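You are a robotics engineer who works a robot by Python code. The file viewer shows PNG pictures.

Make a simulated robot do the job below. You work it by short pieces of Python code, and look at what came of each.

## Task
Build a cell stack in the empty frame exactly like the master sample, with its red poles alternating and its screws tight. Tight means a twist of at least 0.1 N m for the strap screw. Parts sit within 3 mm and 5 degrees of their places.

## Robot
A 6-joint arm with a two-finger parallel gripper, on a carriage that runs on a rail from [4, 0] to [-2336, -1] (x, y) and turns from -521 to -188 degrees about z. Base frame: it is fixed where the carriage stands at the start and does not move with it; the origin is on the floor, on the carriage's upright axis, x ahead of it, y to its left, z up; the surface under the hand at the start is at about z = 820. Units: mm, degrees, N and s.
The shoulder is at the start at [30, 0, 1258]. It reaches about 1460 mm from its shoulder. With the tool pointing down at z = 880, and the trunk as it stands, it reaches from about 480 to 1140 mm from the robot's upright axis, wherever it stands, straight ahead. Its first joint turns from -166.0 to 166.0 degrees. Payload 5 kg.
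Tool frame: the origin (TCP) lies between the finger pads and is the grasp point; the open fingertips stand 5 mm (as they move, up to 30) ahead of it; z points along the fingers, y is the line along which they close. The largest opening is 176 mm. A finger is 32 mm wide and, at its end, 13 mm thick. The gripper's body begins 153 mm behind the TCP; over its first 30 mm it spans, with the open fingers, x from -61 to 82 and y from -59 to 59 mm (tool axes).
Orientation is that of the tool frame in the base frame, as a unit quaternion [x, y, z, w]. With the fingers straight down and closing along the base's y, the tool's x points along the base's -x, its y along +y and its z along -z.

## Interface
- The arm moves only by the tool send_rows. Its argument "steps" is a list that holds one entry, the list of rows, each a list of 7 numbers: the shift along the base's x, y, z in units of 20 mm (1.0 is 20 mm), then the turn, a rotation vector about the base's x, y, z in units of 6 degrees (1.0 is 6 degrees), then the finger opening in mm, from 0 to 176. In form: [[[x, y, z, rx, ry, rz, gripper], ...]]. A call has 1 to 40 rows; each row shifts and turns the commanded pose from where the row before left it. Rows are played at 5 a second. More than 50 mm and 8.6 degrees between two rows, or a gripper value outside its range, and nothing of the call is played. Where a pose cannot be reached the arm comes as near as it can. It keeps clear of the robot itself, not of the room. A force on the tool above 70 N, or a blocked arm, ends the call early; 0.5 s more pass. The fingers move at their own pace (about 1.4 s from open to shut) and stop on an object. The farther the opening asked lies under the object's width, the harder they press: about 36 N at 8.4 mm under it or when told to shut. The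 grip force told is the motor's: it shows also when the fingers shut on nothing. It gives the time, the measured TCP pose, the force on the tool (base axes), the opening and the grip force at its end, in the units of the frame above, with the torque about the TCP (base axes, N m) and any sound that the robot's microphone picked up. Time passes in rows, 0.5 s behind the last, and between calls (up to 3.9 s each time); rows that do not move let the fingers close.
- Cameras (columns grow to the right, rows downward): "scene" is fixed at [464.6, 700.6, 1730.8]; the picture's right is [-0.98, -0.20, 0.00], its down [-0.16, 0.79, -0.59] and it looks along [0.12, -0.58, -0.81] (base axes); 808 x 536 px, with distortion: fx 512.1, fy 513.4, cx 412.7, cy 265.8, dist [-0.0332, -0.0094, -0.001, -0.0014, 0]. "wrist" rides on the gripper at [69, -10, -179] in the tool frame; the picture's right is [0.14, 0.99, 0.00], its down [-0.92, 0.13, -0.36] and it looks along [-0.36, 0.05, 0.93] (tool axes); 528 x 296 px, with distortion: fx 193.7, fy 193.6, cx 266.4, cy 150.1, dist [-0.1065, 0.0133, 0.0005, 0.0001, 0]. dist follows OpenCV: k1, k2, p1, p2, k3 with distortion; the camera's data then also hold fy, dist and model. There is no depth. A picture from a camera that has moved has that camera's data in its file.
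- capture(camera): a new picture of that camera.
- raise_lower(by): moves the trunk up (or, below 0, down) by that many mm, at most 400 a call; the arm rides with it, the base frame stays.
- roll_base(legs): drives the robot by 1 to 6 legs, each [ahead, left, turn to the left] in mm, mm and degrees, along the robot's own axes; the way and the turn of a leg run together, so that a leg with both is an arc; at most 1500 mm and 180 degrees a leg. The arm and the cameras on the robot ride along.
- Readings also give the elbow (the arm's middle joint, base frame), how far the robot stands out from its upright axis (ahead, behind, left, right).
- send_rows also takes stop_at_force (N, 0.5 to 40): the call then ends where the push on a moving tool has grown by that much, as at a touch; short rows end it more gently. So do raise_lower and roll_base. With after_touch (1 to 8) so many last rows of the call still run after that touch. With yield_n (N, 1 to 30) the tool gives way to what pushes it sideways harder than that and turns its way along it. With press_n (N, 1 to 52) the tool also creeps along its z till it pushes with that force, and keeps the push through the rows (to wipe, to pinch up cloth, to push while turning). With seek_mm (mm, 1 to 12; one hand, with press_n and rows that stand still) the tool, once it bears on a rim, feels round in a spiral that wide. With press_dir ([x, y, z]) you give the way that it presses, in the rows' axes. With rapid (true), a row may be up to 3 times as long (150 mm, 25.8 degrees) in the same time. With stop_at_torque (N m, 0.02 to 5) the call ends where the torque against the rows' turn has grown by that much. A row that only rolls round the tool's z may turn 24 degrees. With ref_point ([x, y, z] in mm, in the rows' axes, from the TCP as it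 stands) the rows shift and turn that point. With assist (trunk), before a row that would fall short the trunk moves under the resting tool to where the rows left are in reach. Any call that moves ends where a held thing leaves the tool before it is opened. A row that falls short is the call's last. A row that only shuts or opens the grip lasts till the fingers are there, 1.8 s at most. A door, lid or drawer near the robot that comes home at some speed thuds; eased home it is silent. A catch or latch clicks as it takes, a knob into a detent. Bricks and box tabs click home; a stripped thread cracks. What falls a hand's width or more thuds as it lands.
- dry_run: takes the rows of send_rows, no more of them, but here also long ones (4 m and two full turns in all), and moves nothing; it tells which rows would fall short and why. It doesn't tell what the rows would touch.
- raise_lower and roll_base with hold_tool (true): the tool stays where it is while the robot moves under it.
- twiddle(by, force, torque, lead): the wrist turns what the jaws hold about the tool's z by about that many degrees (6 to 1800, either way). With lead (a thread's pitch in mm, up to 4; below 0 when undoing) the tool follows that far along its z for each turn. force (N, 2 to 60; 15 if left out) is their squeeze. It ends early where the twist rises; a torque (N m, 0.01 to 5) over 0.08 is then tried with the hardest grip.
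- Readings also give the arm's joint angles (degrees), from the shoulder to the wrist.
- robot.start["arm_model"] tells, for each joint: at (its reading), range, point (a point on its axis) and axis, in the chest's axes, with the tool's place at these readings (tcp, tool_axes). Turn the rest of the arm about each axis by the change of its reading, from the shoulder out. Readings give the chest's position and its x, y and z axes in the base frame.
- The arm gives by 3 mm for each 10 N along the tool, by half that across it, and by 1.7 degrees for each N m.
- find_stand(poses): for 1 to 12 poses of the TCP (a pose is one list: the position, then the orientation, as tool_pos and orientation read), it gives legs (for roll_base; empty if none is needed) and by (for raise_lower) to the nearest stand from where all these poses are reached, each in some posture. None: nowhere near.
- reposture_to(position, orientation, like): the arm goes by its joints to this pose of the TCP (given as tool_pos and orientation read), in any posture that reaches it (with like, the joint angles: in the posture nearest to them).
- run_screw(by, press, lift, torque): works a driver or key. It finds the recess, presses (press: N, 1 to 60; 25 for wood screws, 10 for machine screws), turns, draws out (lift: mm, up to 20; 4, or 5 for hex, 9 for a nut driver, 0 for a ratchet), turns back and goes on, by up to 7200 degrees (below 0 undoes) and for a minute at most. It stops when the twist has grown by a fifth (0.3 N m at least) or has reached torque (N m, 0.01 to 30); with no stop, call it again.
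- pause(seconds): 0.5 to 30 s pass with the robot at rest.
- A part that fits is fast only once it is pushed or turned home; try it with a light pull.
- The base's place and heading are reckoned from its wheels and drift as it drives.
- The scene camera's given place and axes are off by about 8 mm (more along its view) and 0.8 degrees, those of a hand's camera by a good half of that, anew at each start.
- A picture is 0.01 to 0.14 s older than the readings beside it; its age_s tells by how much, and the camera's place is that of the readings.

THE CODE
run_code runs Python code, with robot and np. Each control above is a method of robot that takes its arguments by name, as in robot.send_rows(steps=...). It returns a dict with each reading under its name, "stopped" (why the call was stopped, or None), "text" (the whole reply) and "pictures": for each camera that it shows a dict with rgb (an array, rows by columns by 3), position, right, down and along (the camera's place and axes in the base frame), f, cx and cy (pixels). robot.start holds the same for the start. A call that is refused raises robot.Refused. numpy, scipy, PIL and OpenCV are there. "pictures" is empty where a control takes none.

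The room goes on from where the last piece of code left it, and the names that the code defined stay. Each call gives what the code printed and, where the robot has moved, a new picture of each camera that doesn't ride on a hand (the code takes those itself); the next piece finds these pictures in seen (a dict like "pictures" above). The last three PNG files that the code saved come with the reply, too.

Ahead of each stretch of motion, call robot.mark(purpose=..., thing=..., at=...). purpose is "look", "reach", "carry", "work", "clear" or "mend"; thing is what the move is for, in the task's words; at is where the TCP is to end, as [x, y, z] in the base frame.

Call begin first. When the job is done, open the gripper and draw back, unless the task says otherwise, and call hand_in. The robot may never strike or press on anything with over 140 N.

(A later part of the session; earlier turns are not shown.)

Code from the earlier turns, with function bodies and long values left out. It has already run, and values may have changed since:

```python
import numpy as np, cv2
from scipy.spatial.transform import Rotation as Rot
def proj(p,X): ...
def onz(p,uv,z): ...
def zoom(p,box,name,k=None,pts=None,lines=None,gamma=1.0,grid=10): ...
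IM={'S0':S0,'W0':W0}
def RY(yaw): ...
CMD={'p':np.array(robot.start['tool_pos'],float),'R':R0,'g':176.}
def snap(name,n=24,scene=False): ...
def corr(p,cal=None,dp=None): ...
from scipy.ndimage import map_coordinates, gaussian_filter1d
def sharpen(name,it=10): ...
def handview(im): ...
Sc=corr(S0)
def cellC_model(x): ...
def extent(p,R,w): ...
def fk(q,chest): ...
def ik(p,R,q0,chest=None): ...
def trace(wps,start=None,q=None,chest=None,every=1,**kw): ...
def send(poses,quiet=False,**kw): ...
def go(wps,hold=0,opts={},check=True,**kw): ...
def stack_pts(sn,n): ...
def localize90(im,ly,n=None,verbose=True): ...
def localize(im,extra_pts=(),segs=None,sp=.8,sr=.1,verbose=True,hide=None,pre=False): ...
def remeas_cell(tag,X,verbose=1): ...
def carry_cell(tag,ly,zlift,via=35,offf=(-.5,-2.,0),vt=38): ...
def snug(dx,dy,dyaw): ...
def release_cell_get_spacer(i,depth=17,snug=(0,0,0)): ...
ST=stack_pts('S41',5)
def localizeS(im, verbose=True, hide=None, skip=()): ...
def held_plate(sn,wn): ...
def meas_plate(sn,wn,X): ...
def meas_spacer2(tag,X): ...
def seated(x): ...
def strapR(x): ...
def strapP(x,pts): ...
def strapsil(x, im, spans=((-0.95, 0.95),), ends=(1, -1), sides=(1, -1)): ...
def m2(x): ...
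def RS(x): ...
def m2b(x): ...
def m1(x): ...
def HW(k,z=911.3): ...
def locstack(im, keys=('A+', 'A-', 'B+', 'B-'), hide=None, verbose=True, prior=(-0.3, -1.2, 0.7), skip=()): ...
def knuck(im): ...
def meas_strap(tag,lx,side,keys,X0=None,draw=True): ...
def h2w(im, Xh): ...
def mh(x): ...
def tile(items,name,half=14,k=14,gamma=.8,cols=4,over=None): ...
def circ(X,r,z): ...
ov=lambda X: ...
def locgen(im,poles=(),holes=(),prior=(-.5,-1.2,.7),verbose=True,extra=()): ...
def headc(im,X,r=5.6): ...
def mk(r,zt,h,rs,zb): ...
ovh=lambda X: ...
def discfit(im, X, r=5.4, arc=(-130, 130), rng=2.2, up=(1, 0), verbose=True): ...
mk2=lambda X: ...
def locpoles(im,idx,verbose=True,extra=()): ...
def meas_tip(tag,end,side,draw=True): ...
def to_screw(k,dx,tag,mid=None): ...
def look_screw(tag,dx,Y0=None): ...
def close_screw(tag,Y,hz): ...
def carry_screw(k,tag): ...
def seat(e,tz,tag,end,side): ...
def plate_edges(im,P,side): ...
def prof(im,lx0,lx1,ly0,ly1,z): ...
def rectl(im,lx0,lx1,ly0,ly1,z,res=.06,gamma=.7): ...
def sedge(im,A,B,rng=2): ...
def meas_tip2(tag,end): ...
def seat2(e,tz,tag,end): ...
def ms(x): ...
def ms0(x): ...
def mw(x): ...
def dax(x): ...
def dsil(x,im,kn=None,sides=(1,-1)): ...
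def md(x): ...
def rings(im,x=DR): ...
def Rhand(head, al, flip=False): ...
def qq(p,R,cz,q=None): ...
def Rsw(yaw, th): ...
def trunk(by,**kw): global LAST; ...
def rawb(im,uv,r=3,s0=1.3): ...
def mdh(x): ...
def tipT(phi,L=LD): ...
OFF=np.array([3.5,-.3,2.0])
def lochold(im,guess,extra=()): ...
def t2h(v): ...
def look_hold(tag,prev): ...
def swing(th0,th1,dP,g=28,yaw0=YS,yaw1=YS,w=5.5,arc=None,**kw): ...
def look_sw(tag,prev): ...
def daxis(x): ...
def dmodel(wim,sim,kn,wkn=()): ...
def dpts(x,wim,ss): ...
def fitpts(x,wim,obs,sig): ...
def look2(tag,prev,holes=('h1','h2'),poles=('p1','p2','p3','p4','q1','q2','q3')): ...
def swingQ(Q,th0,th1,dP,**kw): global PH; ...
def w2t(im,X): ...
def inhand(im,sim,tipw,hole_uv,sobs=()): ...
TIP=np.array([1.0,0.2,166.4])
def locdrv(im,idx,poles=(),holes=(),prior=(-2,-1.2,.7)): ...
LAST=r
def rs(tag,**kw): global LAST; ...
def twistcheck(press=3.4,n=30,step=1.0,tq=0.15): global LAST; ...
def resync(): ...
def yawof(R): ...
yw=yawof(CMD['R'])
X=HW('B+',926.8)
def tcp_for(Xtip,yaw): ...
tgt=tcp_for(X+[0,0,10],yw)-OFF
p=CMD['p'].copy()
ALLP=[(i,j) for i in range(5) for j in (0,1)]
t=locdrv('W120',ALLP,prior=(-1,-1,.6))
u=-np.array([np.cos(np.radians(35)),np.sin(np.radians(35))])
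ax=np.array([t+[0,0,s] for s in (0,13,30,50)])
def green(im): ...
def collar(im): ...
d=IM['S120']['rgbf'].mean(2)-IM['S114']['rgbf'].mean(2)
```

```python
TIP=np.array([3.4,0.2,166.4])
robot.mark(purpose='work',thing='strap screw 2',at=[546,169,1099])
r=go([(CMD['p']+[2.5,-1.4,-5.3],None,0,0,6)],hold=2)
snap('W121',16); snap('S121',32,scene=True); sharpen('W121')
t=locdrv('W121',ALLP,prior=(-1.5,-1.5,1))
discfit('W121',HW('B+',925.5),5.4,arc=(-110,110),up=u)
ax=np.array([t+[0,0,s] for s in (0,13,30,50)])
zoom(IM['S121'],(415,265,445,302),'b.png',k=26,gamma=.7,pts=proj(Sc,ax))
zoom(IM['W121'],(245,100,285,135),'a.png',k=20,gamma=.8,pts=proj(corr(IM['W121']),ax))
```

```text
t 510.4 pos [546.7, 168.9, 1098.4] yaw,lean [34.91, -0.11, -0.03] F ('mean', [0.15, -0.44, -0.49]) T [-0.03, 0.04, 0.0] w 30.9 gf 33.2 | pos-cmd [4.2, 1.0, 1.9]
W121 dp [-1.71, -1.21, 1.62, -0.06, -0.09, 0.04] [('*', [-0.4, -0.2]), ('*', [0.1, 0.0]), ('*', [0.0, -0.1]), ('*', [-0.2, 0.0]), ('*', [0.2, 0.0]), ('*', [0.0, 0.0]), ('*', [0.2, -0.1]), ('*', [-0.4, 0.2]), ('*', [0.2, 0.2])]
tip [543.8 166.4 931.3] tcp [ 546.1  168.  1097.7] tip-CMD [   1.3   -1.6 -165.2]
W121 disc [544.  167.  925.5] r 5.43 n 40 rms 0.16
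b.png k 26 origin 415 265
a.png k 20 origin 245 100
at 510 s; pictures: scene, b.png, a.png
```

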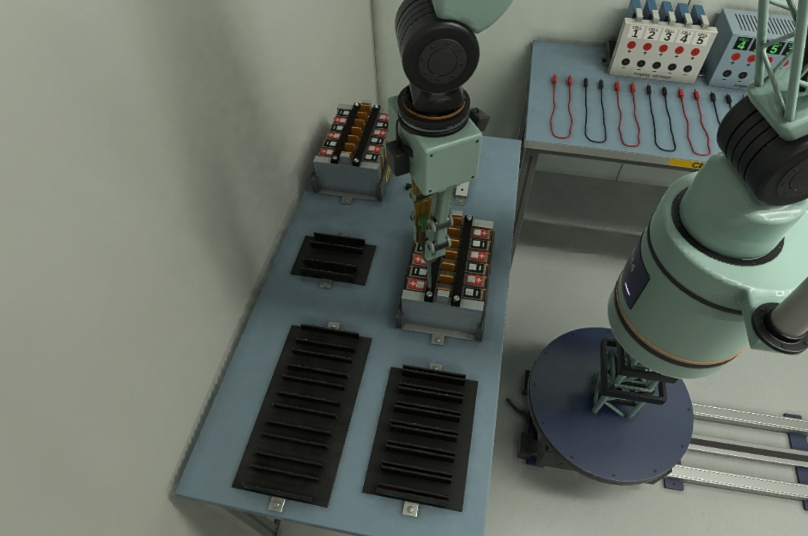

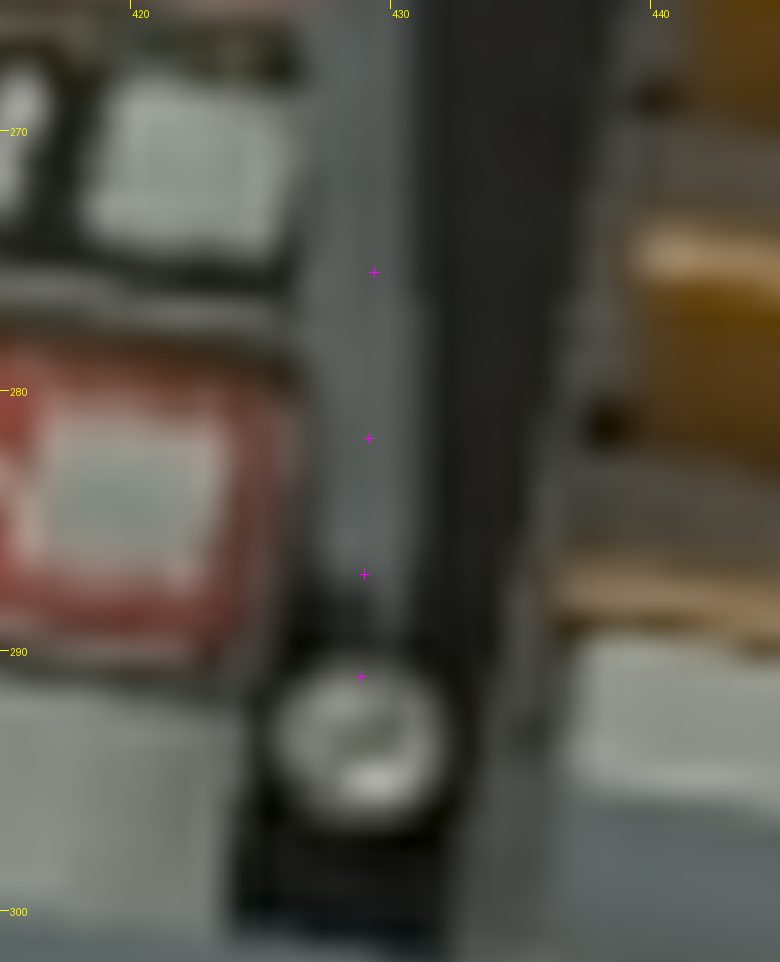

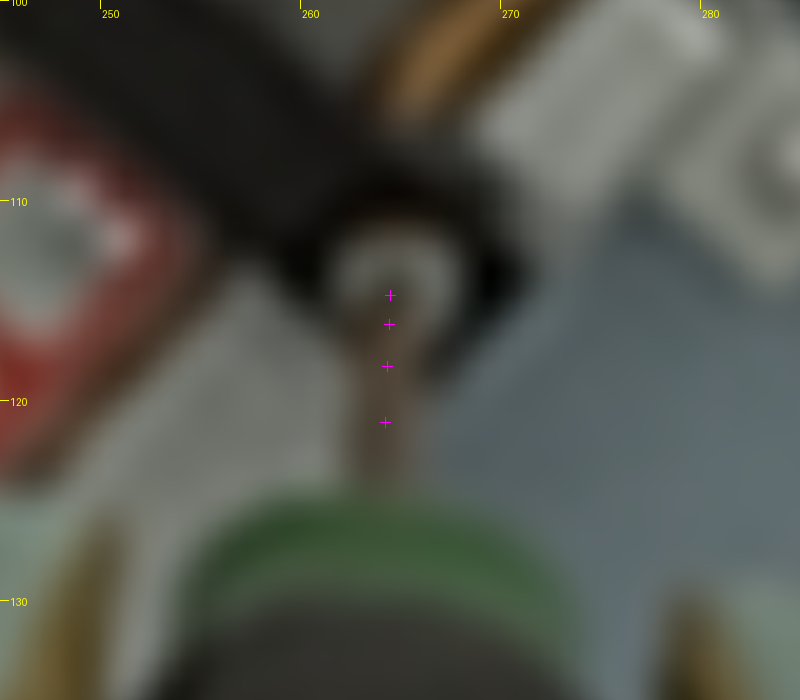

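```python
robot.mark(purpose='work',thing='strap screw 2',at=[546,169,1086])
r=rs('122',torque=.25); collar('W122')
zoom(IM['S122'],(405,255,470,310),'b.png',k=15,gamma=.7)
zoom(IM['W122'],(200,70,330,200),'a.png',k=7,gamma=.8)
```

```text
clock: 564.2
tool_pos: [544.5, 166.5, 1094.0]
orientation: [0.801, 0.598, -0.012, 0.005]
force: [-0.5, 0.5, -0.4]
torque: [0.03, 0.0, -0.01]
width: 30.9
gripper_force: 32.6
joint angles: [-18.6, 21.3, 0.0, 129.5, -1.9, 30.3, 126.6]
turned: 729.0
stopped: None | took 53.8
W122 [124.9 124.4 124.3 124.4 124.5 125.1] 124.6 end 183.7
b.png k 15 origin 405 255
a.png k 7 origin 200 70
at 564 s; pictures: scene, b.png, a.png
```

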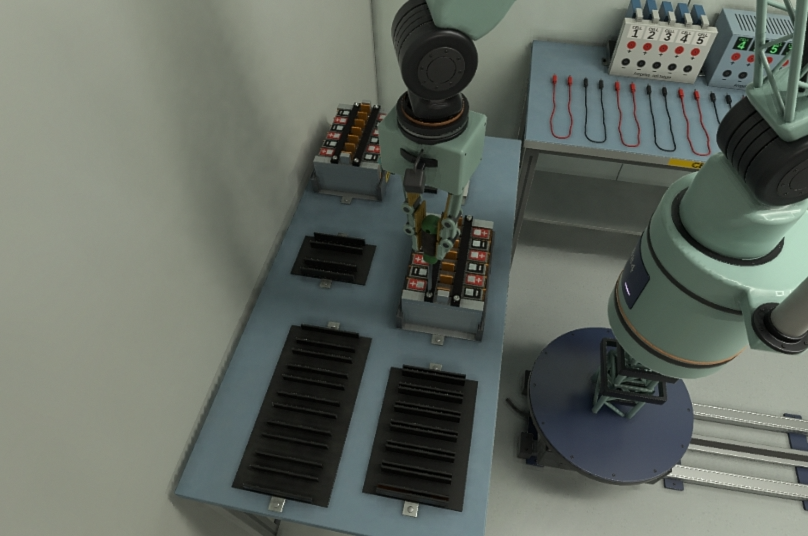

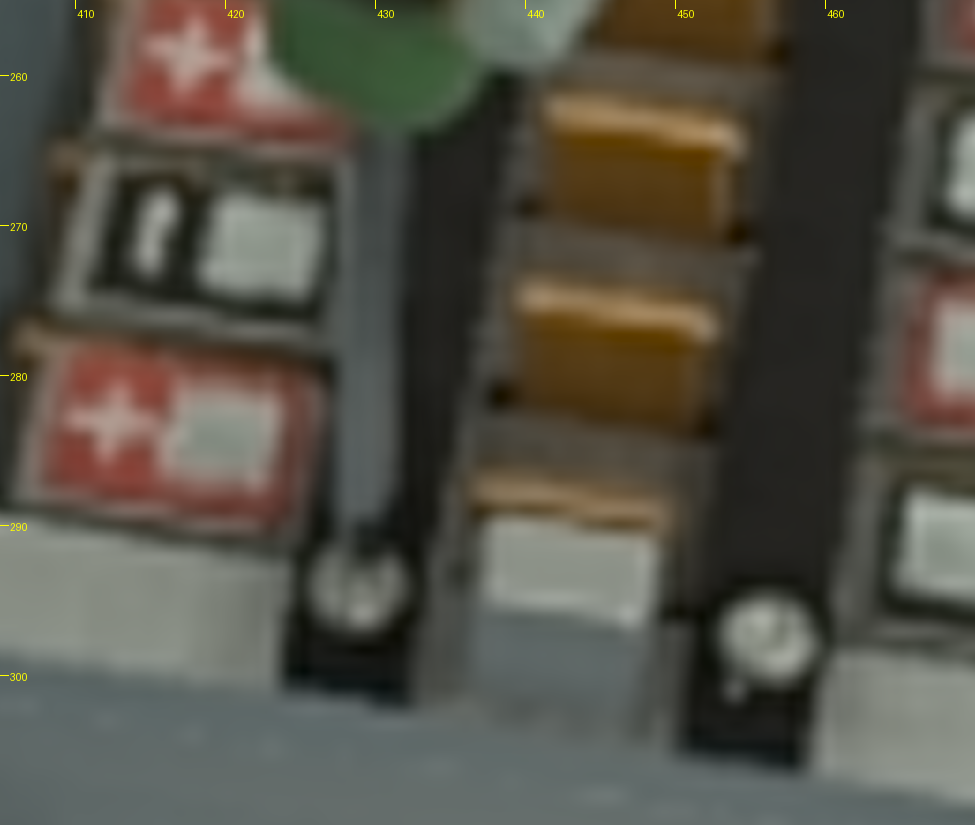

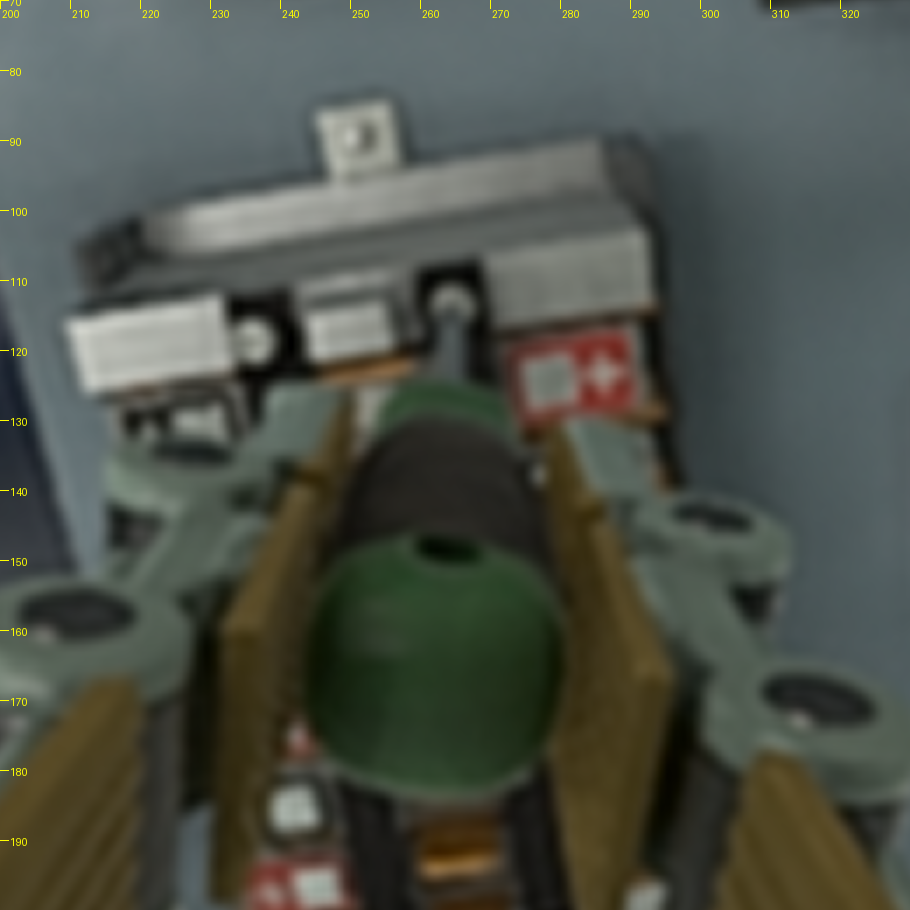

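```python
robot.mark(purpose='work',thing='strap screw 2',at=[545,168,1086])
r=rs('123',torque=.25); collar('W123')
zoom(IM['S123'],(405,255,470,310),'b.png',k=15,gamma=.7)
zoom(IM['W123'],(200,70,330,200),'a.png',k=7,gamma=.8)
```

```text
clock: 614.0
tool_pos: [544.2, 166.9, 1086.3]
orientation: [0.515, 0.857, -0.007, 0.016]
force: [0.8, 1.1, 1.7]
torque: [0.07, 0.27, -0.01]
width: 30.9
gripper_force: 32.9
joint angles: [-19.1, 21.4, 0.0, 131.0, -4.0, 27.1, 84.6]
turned: 886.0
stopped: the twist has grown
stopped: the twist has grown | took 49.8
W123 [124.5 124.  123.8 124.  124.5 125.2] 124.33 end 183.8
b.png k 15 origin 405 255
a.png k 7 origin 200 70
at 614 s; pictures: scene, b.png, a.png
```

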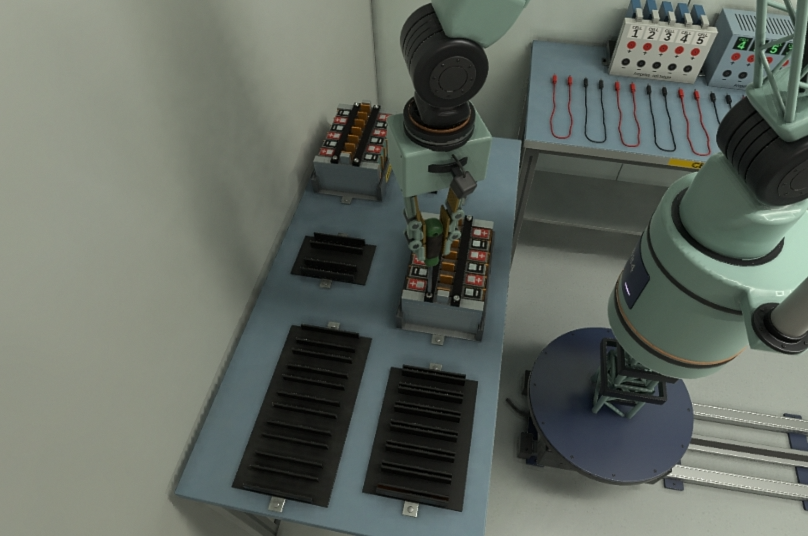

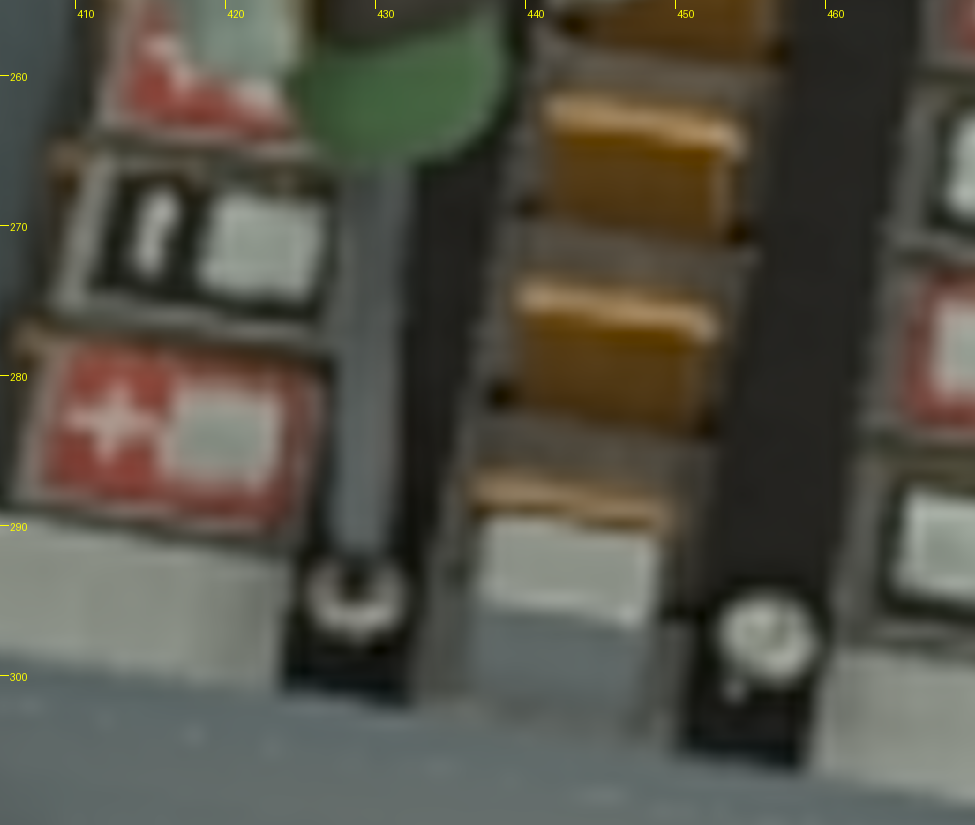

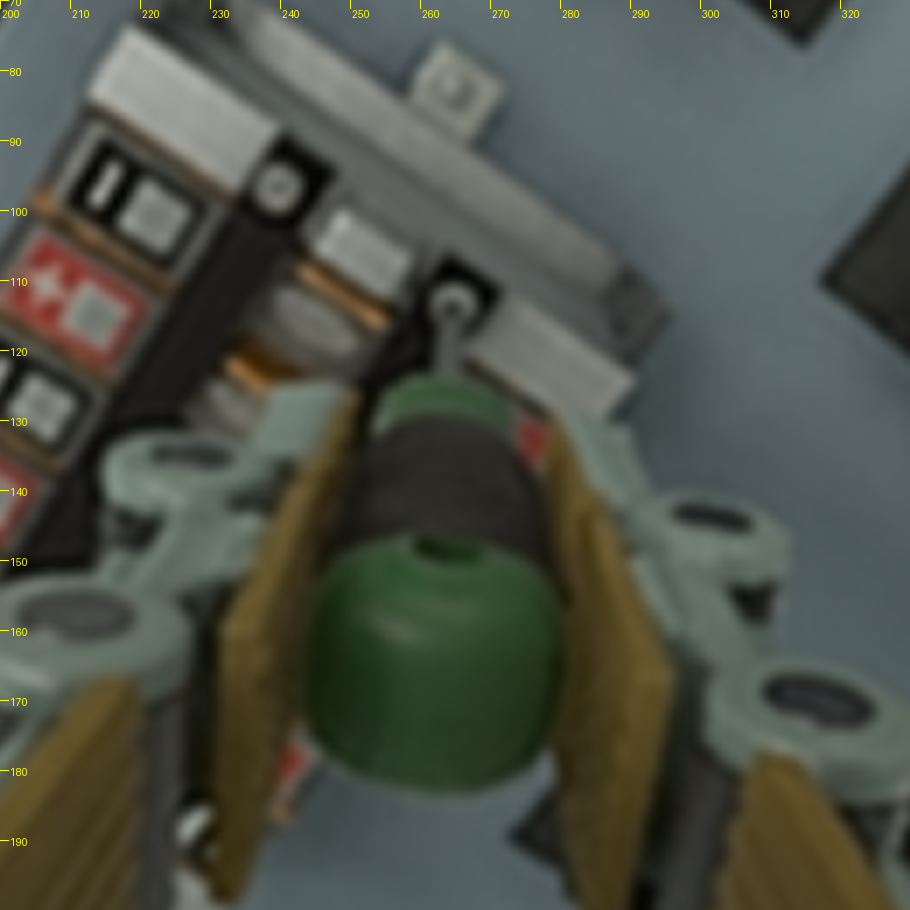

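```python
q=corr(handview('W123'))
def tipfrom(im,z=166.4,guess=(264.5,113.2)):
    # head centre in the hand frame while the bit sits in the recess
    q=corr(handview(im)); IM['HH']=dict(IM[im],**{k:handview(im)[k] for k in('position','right','down','along')},dp=None)
    X0=onz(q,np.array(guess),-(z-2.0)); X=discfit('HH',np.ravel(X0),5.3,arc=(-110,110),up=(-1,0)); print('head in tool',np.round(t2h(X),1)); return t2h(X)
h=tipfrom('W123'); tipfrom('W119',guess=(264.3,114.5))
TIP=np.array([h[0],h[1],166.4]) if abs(h[0]-5.3)<1.2 else np.array([5.3,.2,166.4]); print(TIP)
resync(); yw=35
X=np.array([491.6,167.3,926.8])
tgt=X+[0,0,9]-RY(yw).apply(TIP)+[.3,.8,1.0]-OFF
robot.mark(purpose='carry',thing='screwdriver to strap screw 3',at=(tgt+OFF).round(1).tolist())
p=CMD['p'].copy(); y0=yawof(CMD['R']); print(y0)
r=go([(p+[0,0,12],None,0,3,10),(p+[-4,0,32],y0+15,0,10,20),([tgt[0]+4,tgt[1],p[2]+32],yw-10,0,10,20),(tgt,yw,0,0,10)],hold=3,w=8)
snap('W124',16); snap('S124',32,scene=True); sharpen('W124'); collar('W124')
t=locdrv('W124',ALLP,prior=(-1.5,-1.5,1))
discfit('W124',HW('B-',925.5),5.4,arc=(-110,110),up=u)
ax=np.array([t+[0,0,s] for s in (0,13,30,50)])
zoom(IM['S124'],(442,270,472,307),'b.png',k=26,gamma=.7,pts=proj(Sc,ax))
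zoom(IM['W124'],(245,100,285,135),'a.png',k=20,gamma=.8,pts=proj(corr(IM['W124']),ax))
```

```text
HH disc [  -5.6    0.1 -164.4] r 5.5 n 40 rms 0.14
head in tool [  5.6   0.1 164.4]
HH disc [  -3.3   -0.  -164.4] r 5.29 n 40 rms 0.28
head in tool [  3.3  -0.  164.4]
[  5.6   0.1 166.4]
-62.010586262014236
t 617.9 pos [495.5, 170.7, 1101.8] yaw,lean [35.17, 0.26, 0.32] F ('mean', [0.04, -0.48, -0.95]) T [0.02, -0.02, 0.01] w 30.9 gf 32.7 | pos-cmd [2.4, -0.8, 0.6]
W124 [124.3 123.6 123.8 124.  124.3 124.5] 124.08 end 183.4
W124 dp [-0.7, -1.25, 0.98, 0.02, 0.06, 0.23] [('*', [-0.1, -0.4]), ('*', [-0.3, -0.3]), ('*', [0.1, 0.1]), ('*', [0.2, -0.0]), ('*', [-0.2, 0.1]), ('*', [0.2, -0.1]), ('*', [-0.1, 0.2]), ('*', [0.1, -0.1]), ('*', [0.0, 0.2]), ('*', [0.1, 0.2])]
tip [489.8 167.3 935.2] tcp [ 495.4  170.6 1101.6] tip-CMD [  -3.3   -4.2 -166. ]
W124 disc [492.6 167.6 925.5] r 5.45 n 40 rms 0.11
b.png k 26 origin 442 270
a.png k 20 origin 245 100
at 618 s; pictures: scene, b.png, a.png
```

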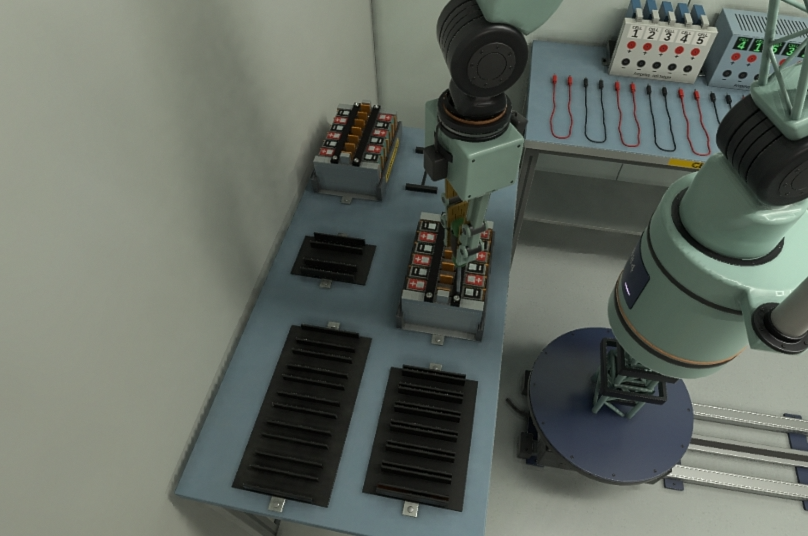

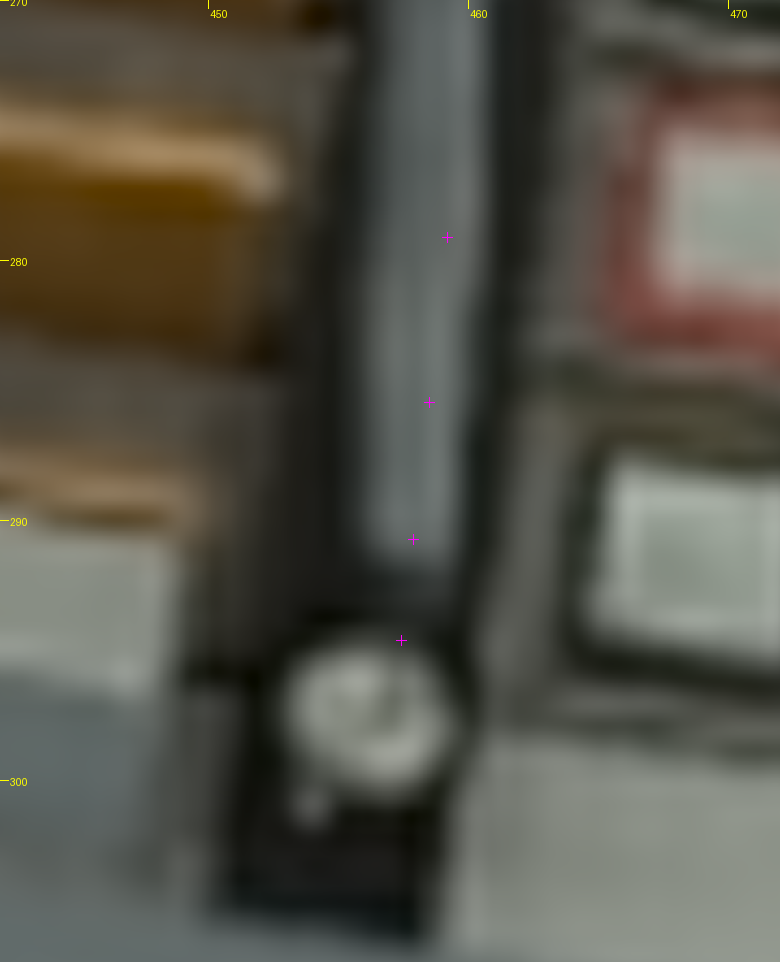

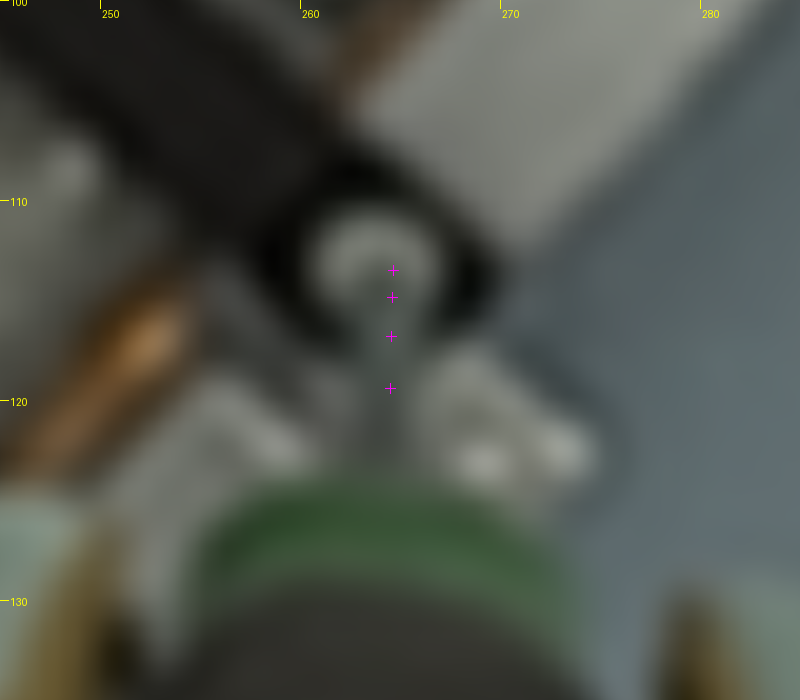

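```python
robot.mark(purpose='work',thing='strap screw 3',at=[497,171,1098])
r=go([(CMD['p']+[1.6,0,-3.0],None,0,0,6)],hold=2)
snap('W125',16); snap('S125',32,scene=True); sharpen('W125')
t=locdrv('W125',ALLP,prior=(-1,-1.3,1))
discfit('W125',HW('B-',925.5),5.4,arc=(-110,110),up=u)
ax=np.array([t+[0,0,s] for s in (0,13,30,50)])
zoom(IM['S125'],(442,270,472,307),'b.png',k=26,gamma=.7,pts=proj(Sc,ax))
zoom(IM['W125'],(245,100,285,135),'a.png',k=20,gamma=.8,pts=proj(corr(IM['W125']),ax))
```

```text
t 618.8 pos [497.8, 172.2, 1100.4] yaw,lean [34.91, 0.15, 0.29] F ('mean', [-0.22, -0.23, -0.45]) T [0.02, 0.02, 0.01] w 30.9 gf 32.8 | pos-cmd [3.1, 0.7, 2.2]
W125 dp [-0.72, -0.87, 1.25, -0.04, 0.04, -0.01] [('*', [-0.5, 0.0]), ('*', [-0.2, -0.3]), ('*', [0.0, 0.2]), ('*', [0.2, -0.0]), ('*', [0.1, -0.0]), ('*', [0.1, -0.1]), ('*', [-0.0, 0.1]), ('*', [0.1, -0.1]), ('*', [0.1, 0.2])]
tip [491.9 167.7 932.4] tcp [ 497.1  171.3 1098.7] tip-CMD [  -2.8   -3.8 -165.8]
W125 disc [492.2 167.3 925.5] r 5.38 n 40 rms 0.13
b.png k 26 origin 442 270
a.png k 20 origin 245 100
at 619 s; pictures: scene, b.png, a.png
```

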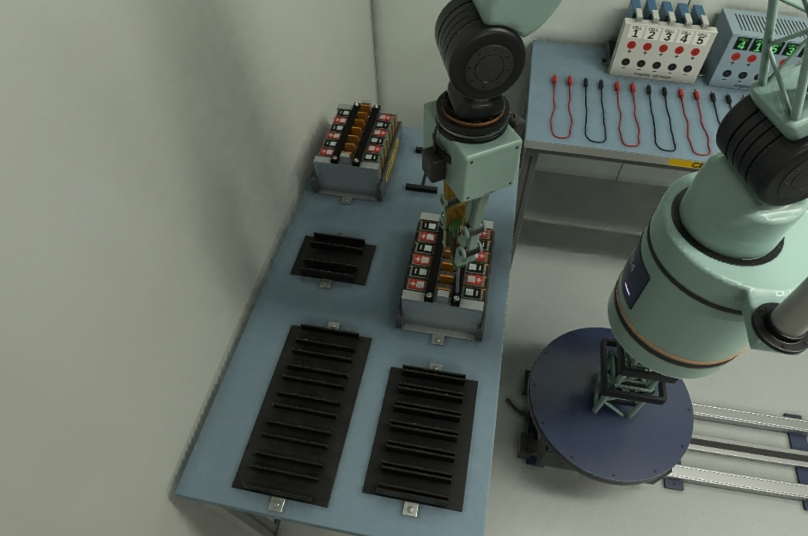

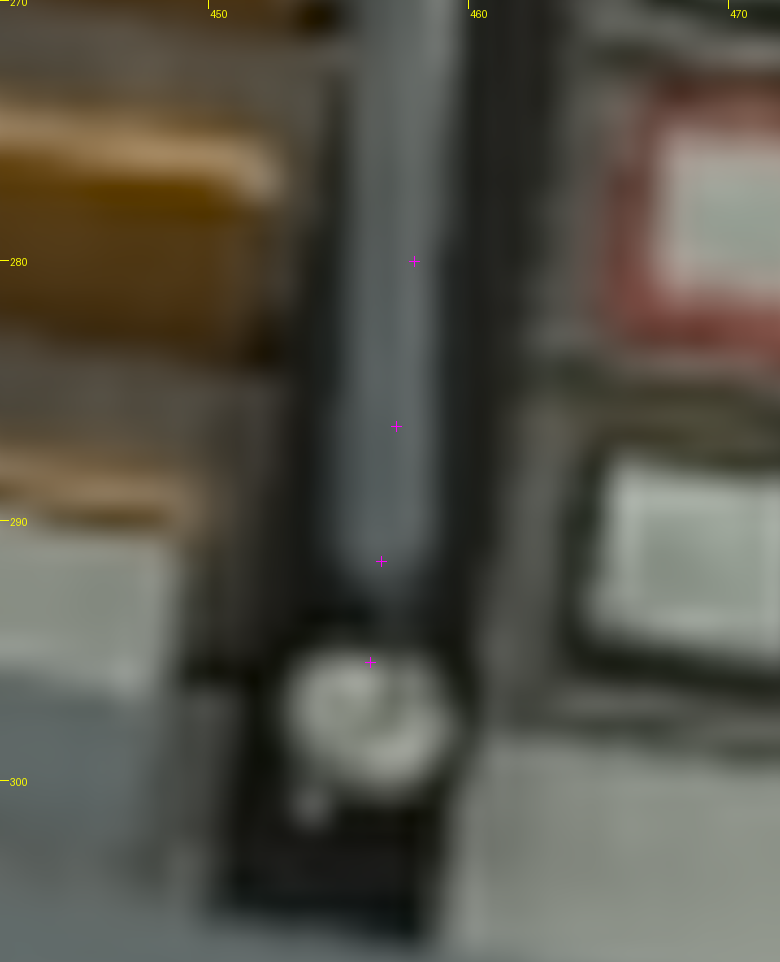

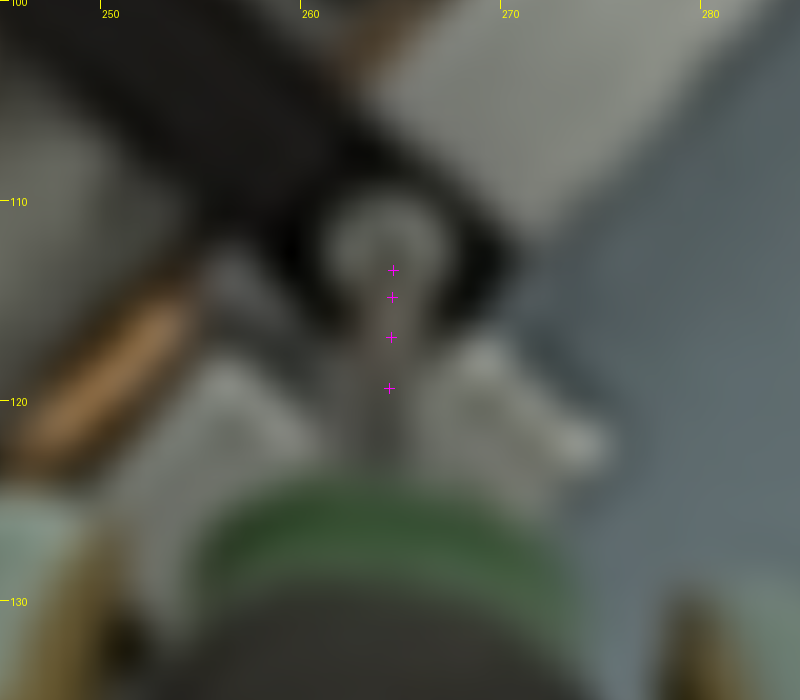

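```python
robot.mark(purpose='work',thing='strap screw 3',at=[495,169,1086])
r=rs('126',torque=.25); collar('W126')
zoom(IM['S126'],(415,255,480,310),'b.png',k=15,gamma=.7)
zoom(IM['W126'],(200,70,330,200),'a.png',k=7,gamma=.8)
```

```text
clock: 674.2
tool_pos: [490.1, 167.0, 1093.5]
orientation: [0.79, 0.613, -0.018, 0.023]
force: [-1.3, -0.9, -0.6]
torque: [-0.02, -0.02, 0.02]
width: 30.9
gripper_force: 33.1
joint angles: [-22.1, 18.5, 0.0, 135.4, -6.8, 27.6, 132.6]
turned: 344.0
stopped: None | took 55.4
W126 [123.2 122.8 122.5 122.8 123.1 123.4] 122.97 end 184.8
b.png k 15 origin 415 255
a.png k 7 origin 200 70
at 674 s; pictures: scene, b.png, a.png
```

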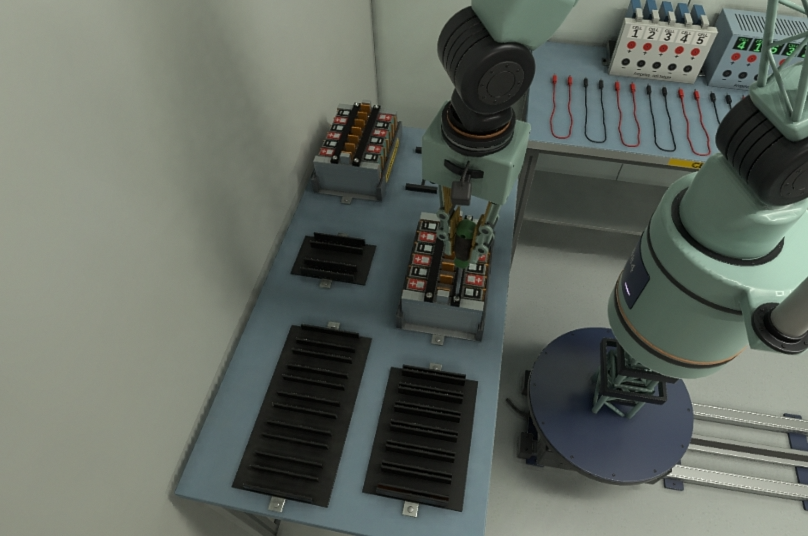

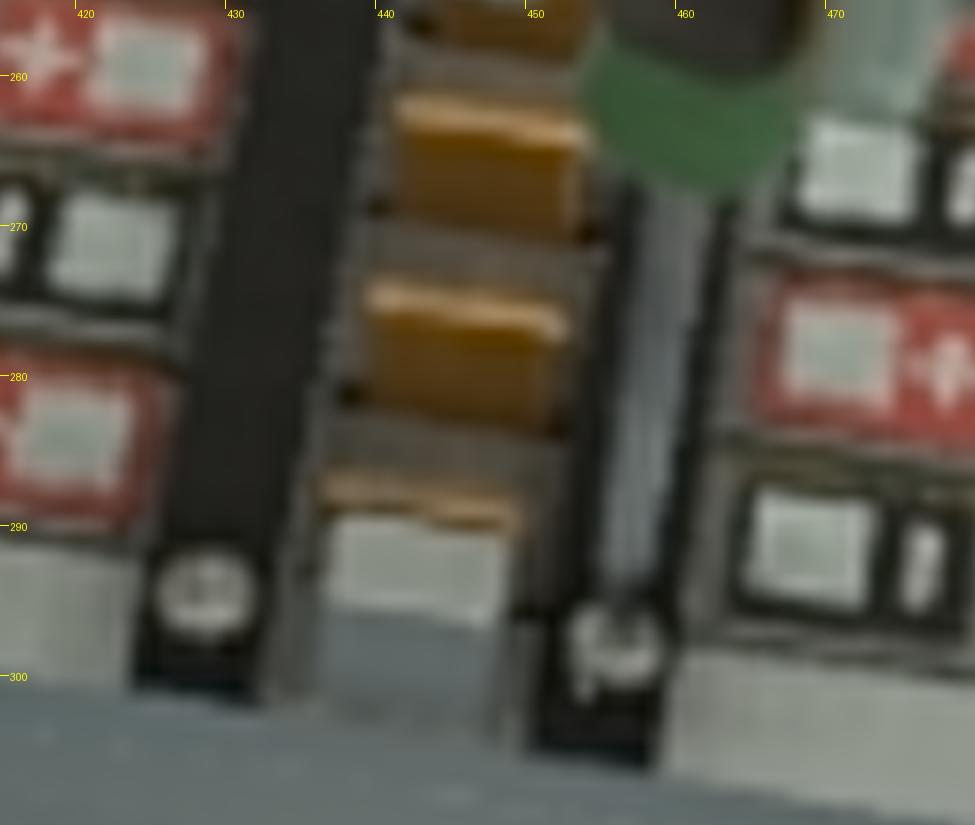

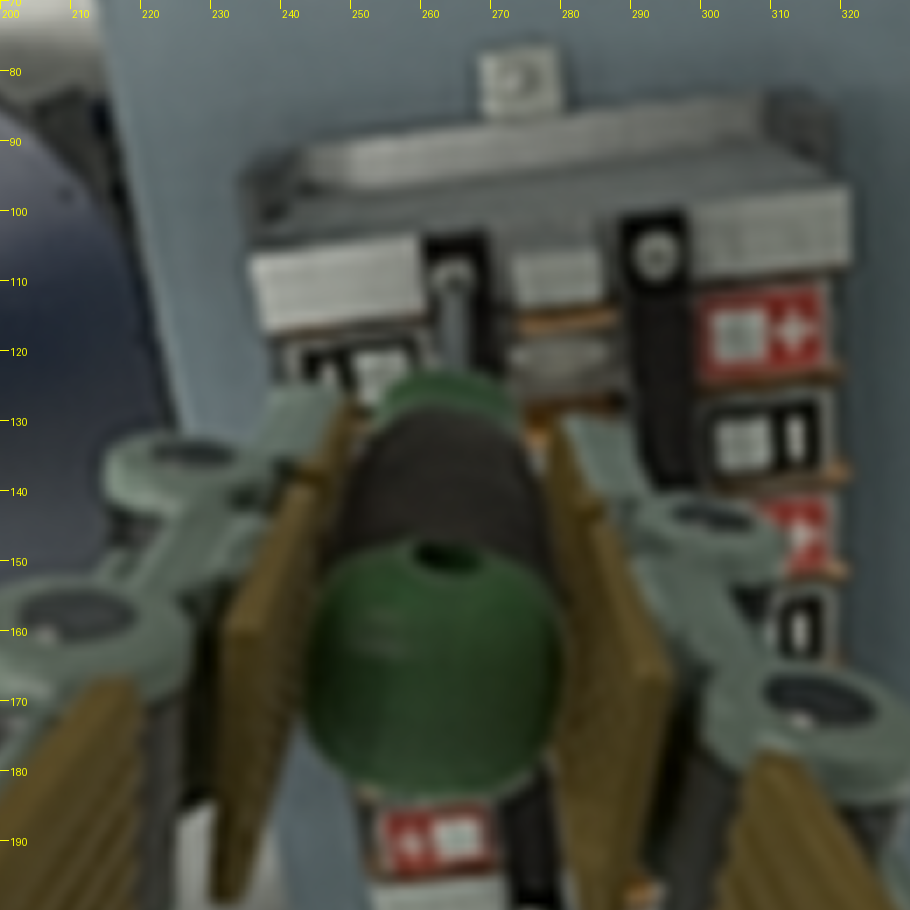

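```python
print(Rot.from_quat(LAST['orientation']).apply([[0,0,1],[11,0,166.4]]))
robot.mark(purpose='work',thing='strap screw 3',at=[491,167,1086])
r=rs('127',torque=.25); collar('W127')
zoom(IM['S127'],(415,255,480,310),'b.png',k=15,gamma=.7)
zoom(IM['W127'],(200,70,330,200),'a.png',k=7,gamma=.8)
```

```text
[[  -0.    -0.1   -1. ]
 [   2.7    0.9 -166.7]]
clock: 702.8
tool_pos: [483.6, 164.3, 1090.5]
orientation: [0.863, 0.505, -0.015, 0.003]
force: [-1.1, 1.0, -0.3]
torque: [0.11, 0.04, -0.01]
width: 30.9
gripper_force: 33.0
joint angles: [-20.4, 18.6, 0.0, 136.0, -1.4, 27.1, 141.0]
turned: 161.0
stopped: the bit has found no recess
stopped: the bit has found no recess | took 28.6
W127 [123.1 122.4 122.  122.4 122.4 122.7] 122.5 end 184.8
b.png k 15 origin 415 255
a.png k 7 origin 200 70
at 703 s; pictures: scene, b.png, a.png
```

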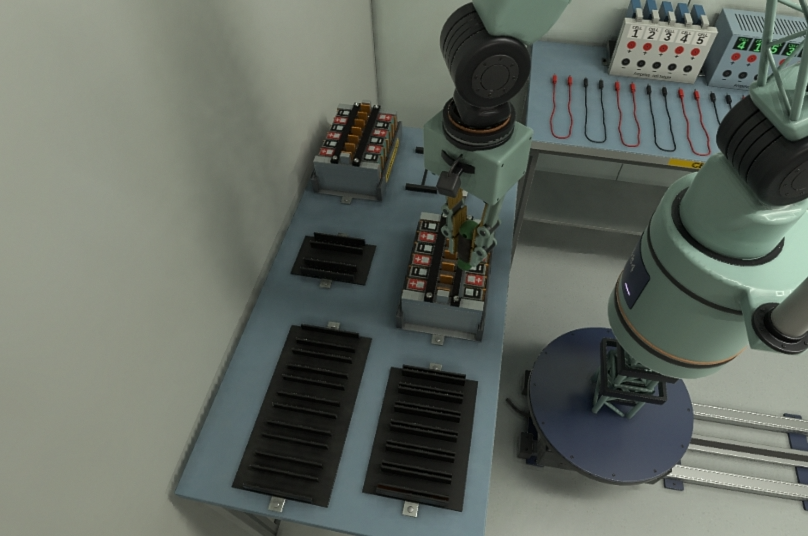

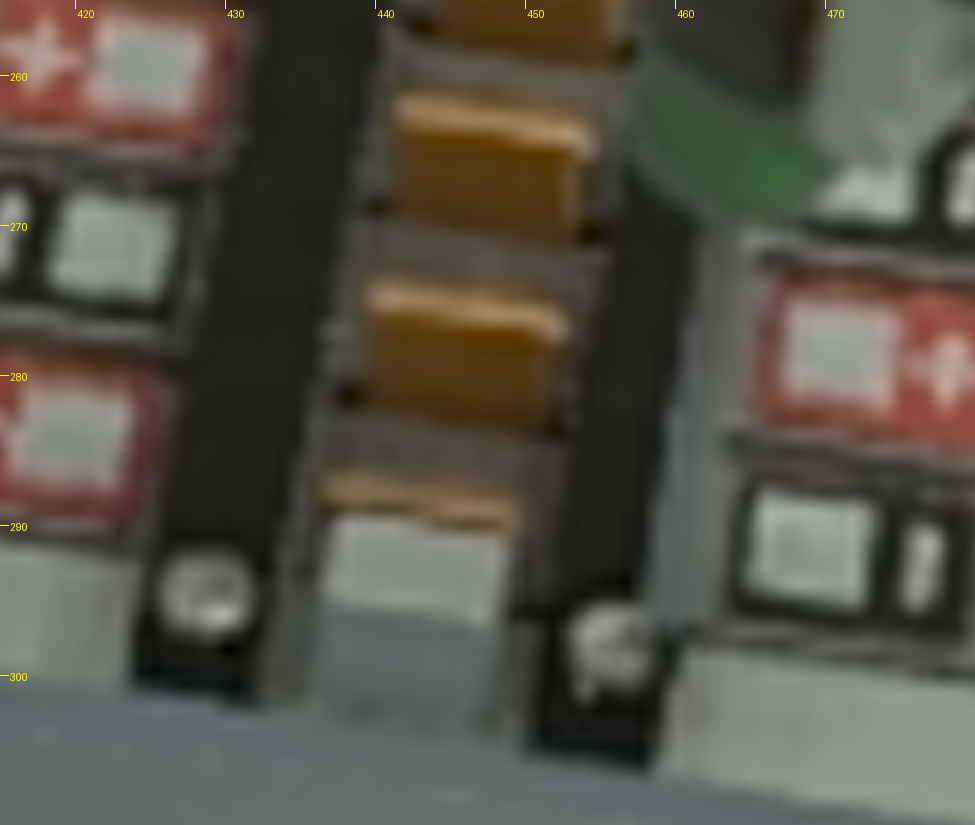

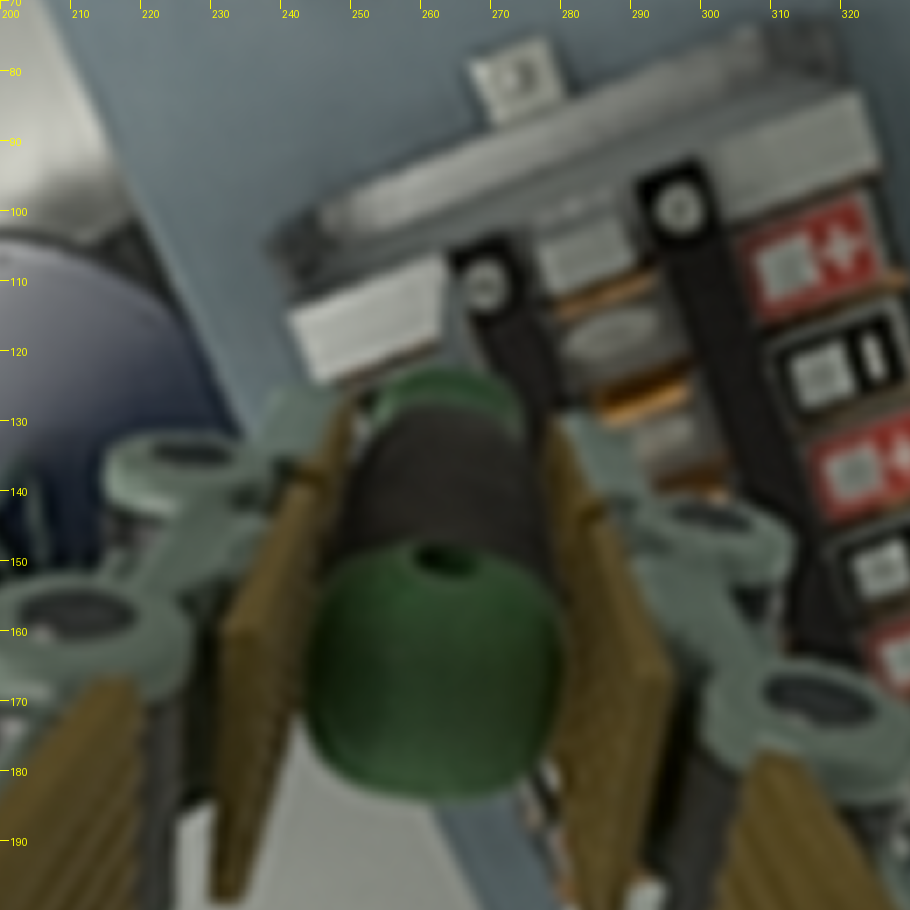

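```python
tipfrom('W126',z=170,guess=(264.7,109.8))
TIP=np.array([12.3,.1,166.0])
locgen('W127',[ST[4][1],ST[3][1]],prior=(-1,-1,.7),extra=[('B+',np.array([543.3,167.4,921.8]),proj(corr(IM['W127'],None,np.array([-1,-1,.7,0,0,0])),discfit('W127',[543.3,167.4,921.8],5.4,arc=(-180,180)))[0],.3)] if False else ())
for k,z in(('B+',921.8),('B-',924)): discfit('W127',HW(k,z),5.4,arc=(-180,180)); discfit('S127',HW(k,z),5.5,arc=(-180,180))
PV=np.array([-1.4,.2,9.4]); d=(TIP-PV)/np.linalg.norm(TIP-PV)
ax=h2w('W127',[t2h(TIP-d*s) for s in(0,13,30,50,80)]); print(np.round(ax,1))
zoom(IM['S127'],(445,265,478,307),'b.png',k=24,gamma=.7,pts=proj(Sc,ax))
zoom(IM['W127'],(245,95,285,135),'a.png',k=20,gamma=.8,pts=proj(corr(IM['W127']),ax))
tile([(s,HW('B-',923)) for s in('S114','S125','S126','S127')]+[(s,HW('B+',923)) for s in('S114','S122','S123','S127')],'c.png',half=7,k=24,gamma=.8,over=lambda X:[circ(X+[0,-.7,0],5.5,919)])
```

```text
HH disc [ -11.5   -0.4 -168. ] r 5.23 n 40 rms 0.14
head in tool [ 11.5  -0.4 168. ]
W127 dp [-1.1, -1.62, 0.66, 0.11, -0.01, -0.03] [('*', [-0.0, -0.0]), ('*', [0.0, -0.0])]
W127 disc [543.4 167.7 921.8] r 5.44 n 40 rms 0.25
S127 disc [543.7 167.9 921.8] r 5.56 n 40 rms 0.21
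W127 disc [491.6 167.6 924. ] r 5.48 n 40 rms 0.27
S127 disc [491.9 167.4 924. ] r 5.33 n 40 rms 0.32
[[ 485.4  171.8  923.8]
 [ 485.1  171.1  936.8]
 [ 484.8  170.2  953.8]
 [ 484.5  169.1  973.7]
 [ 483.9  167.5 1003.7]]
b.png k 24 origin 445 265
a.png k 20 origin 245 95
at 703 s; pictures: b.png, a.png, c.png
```

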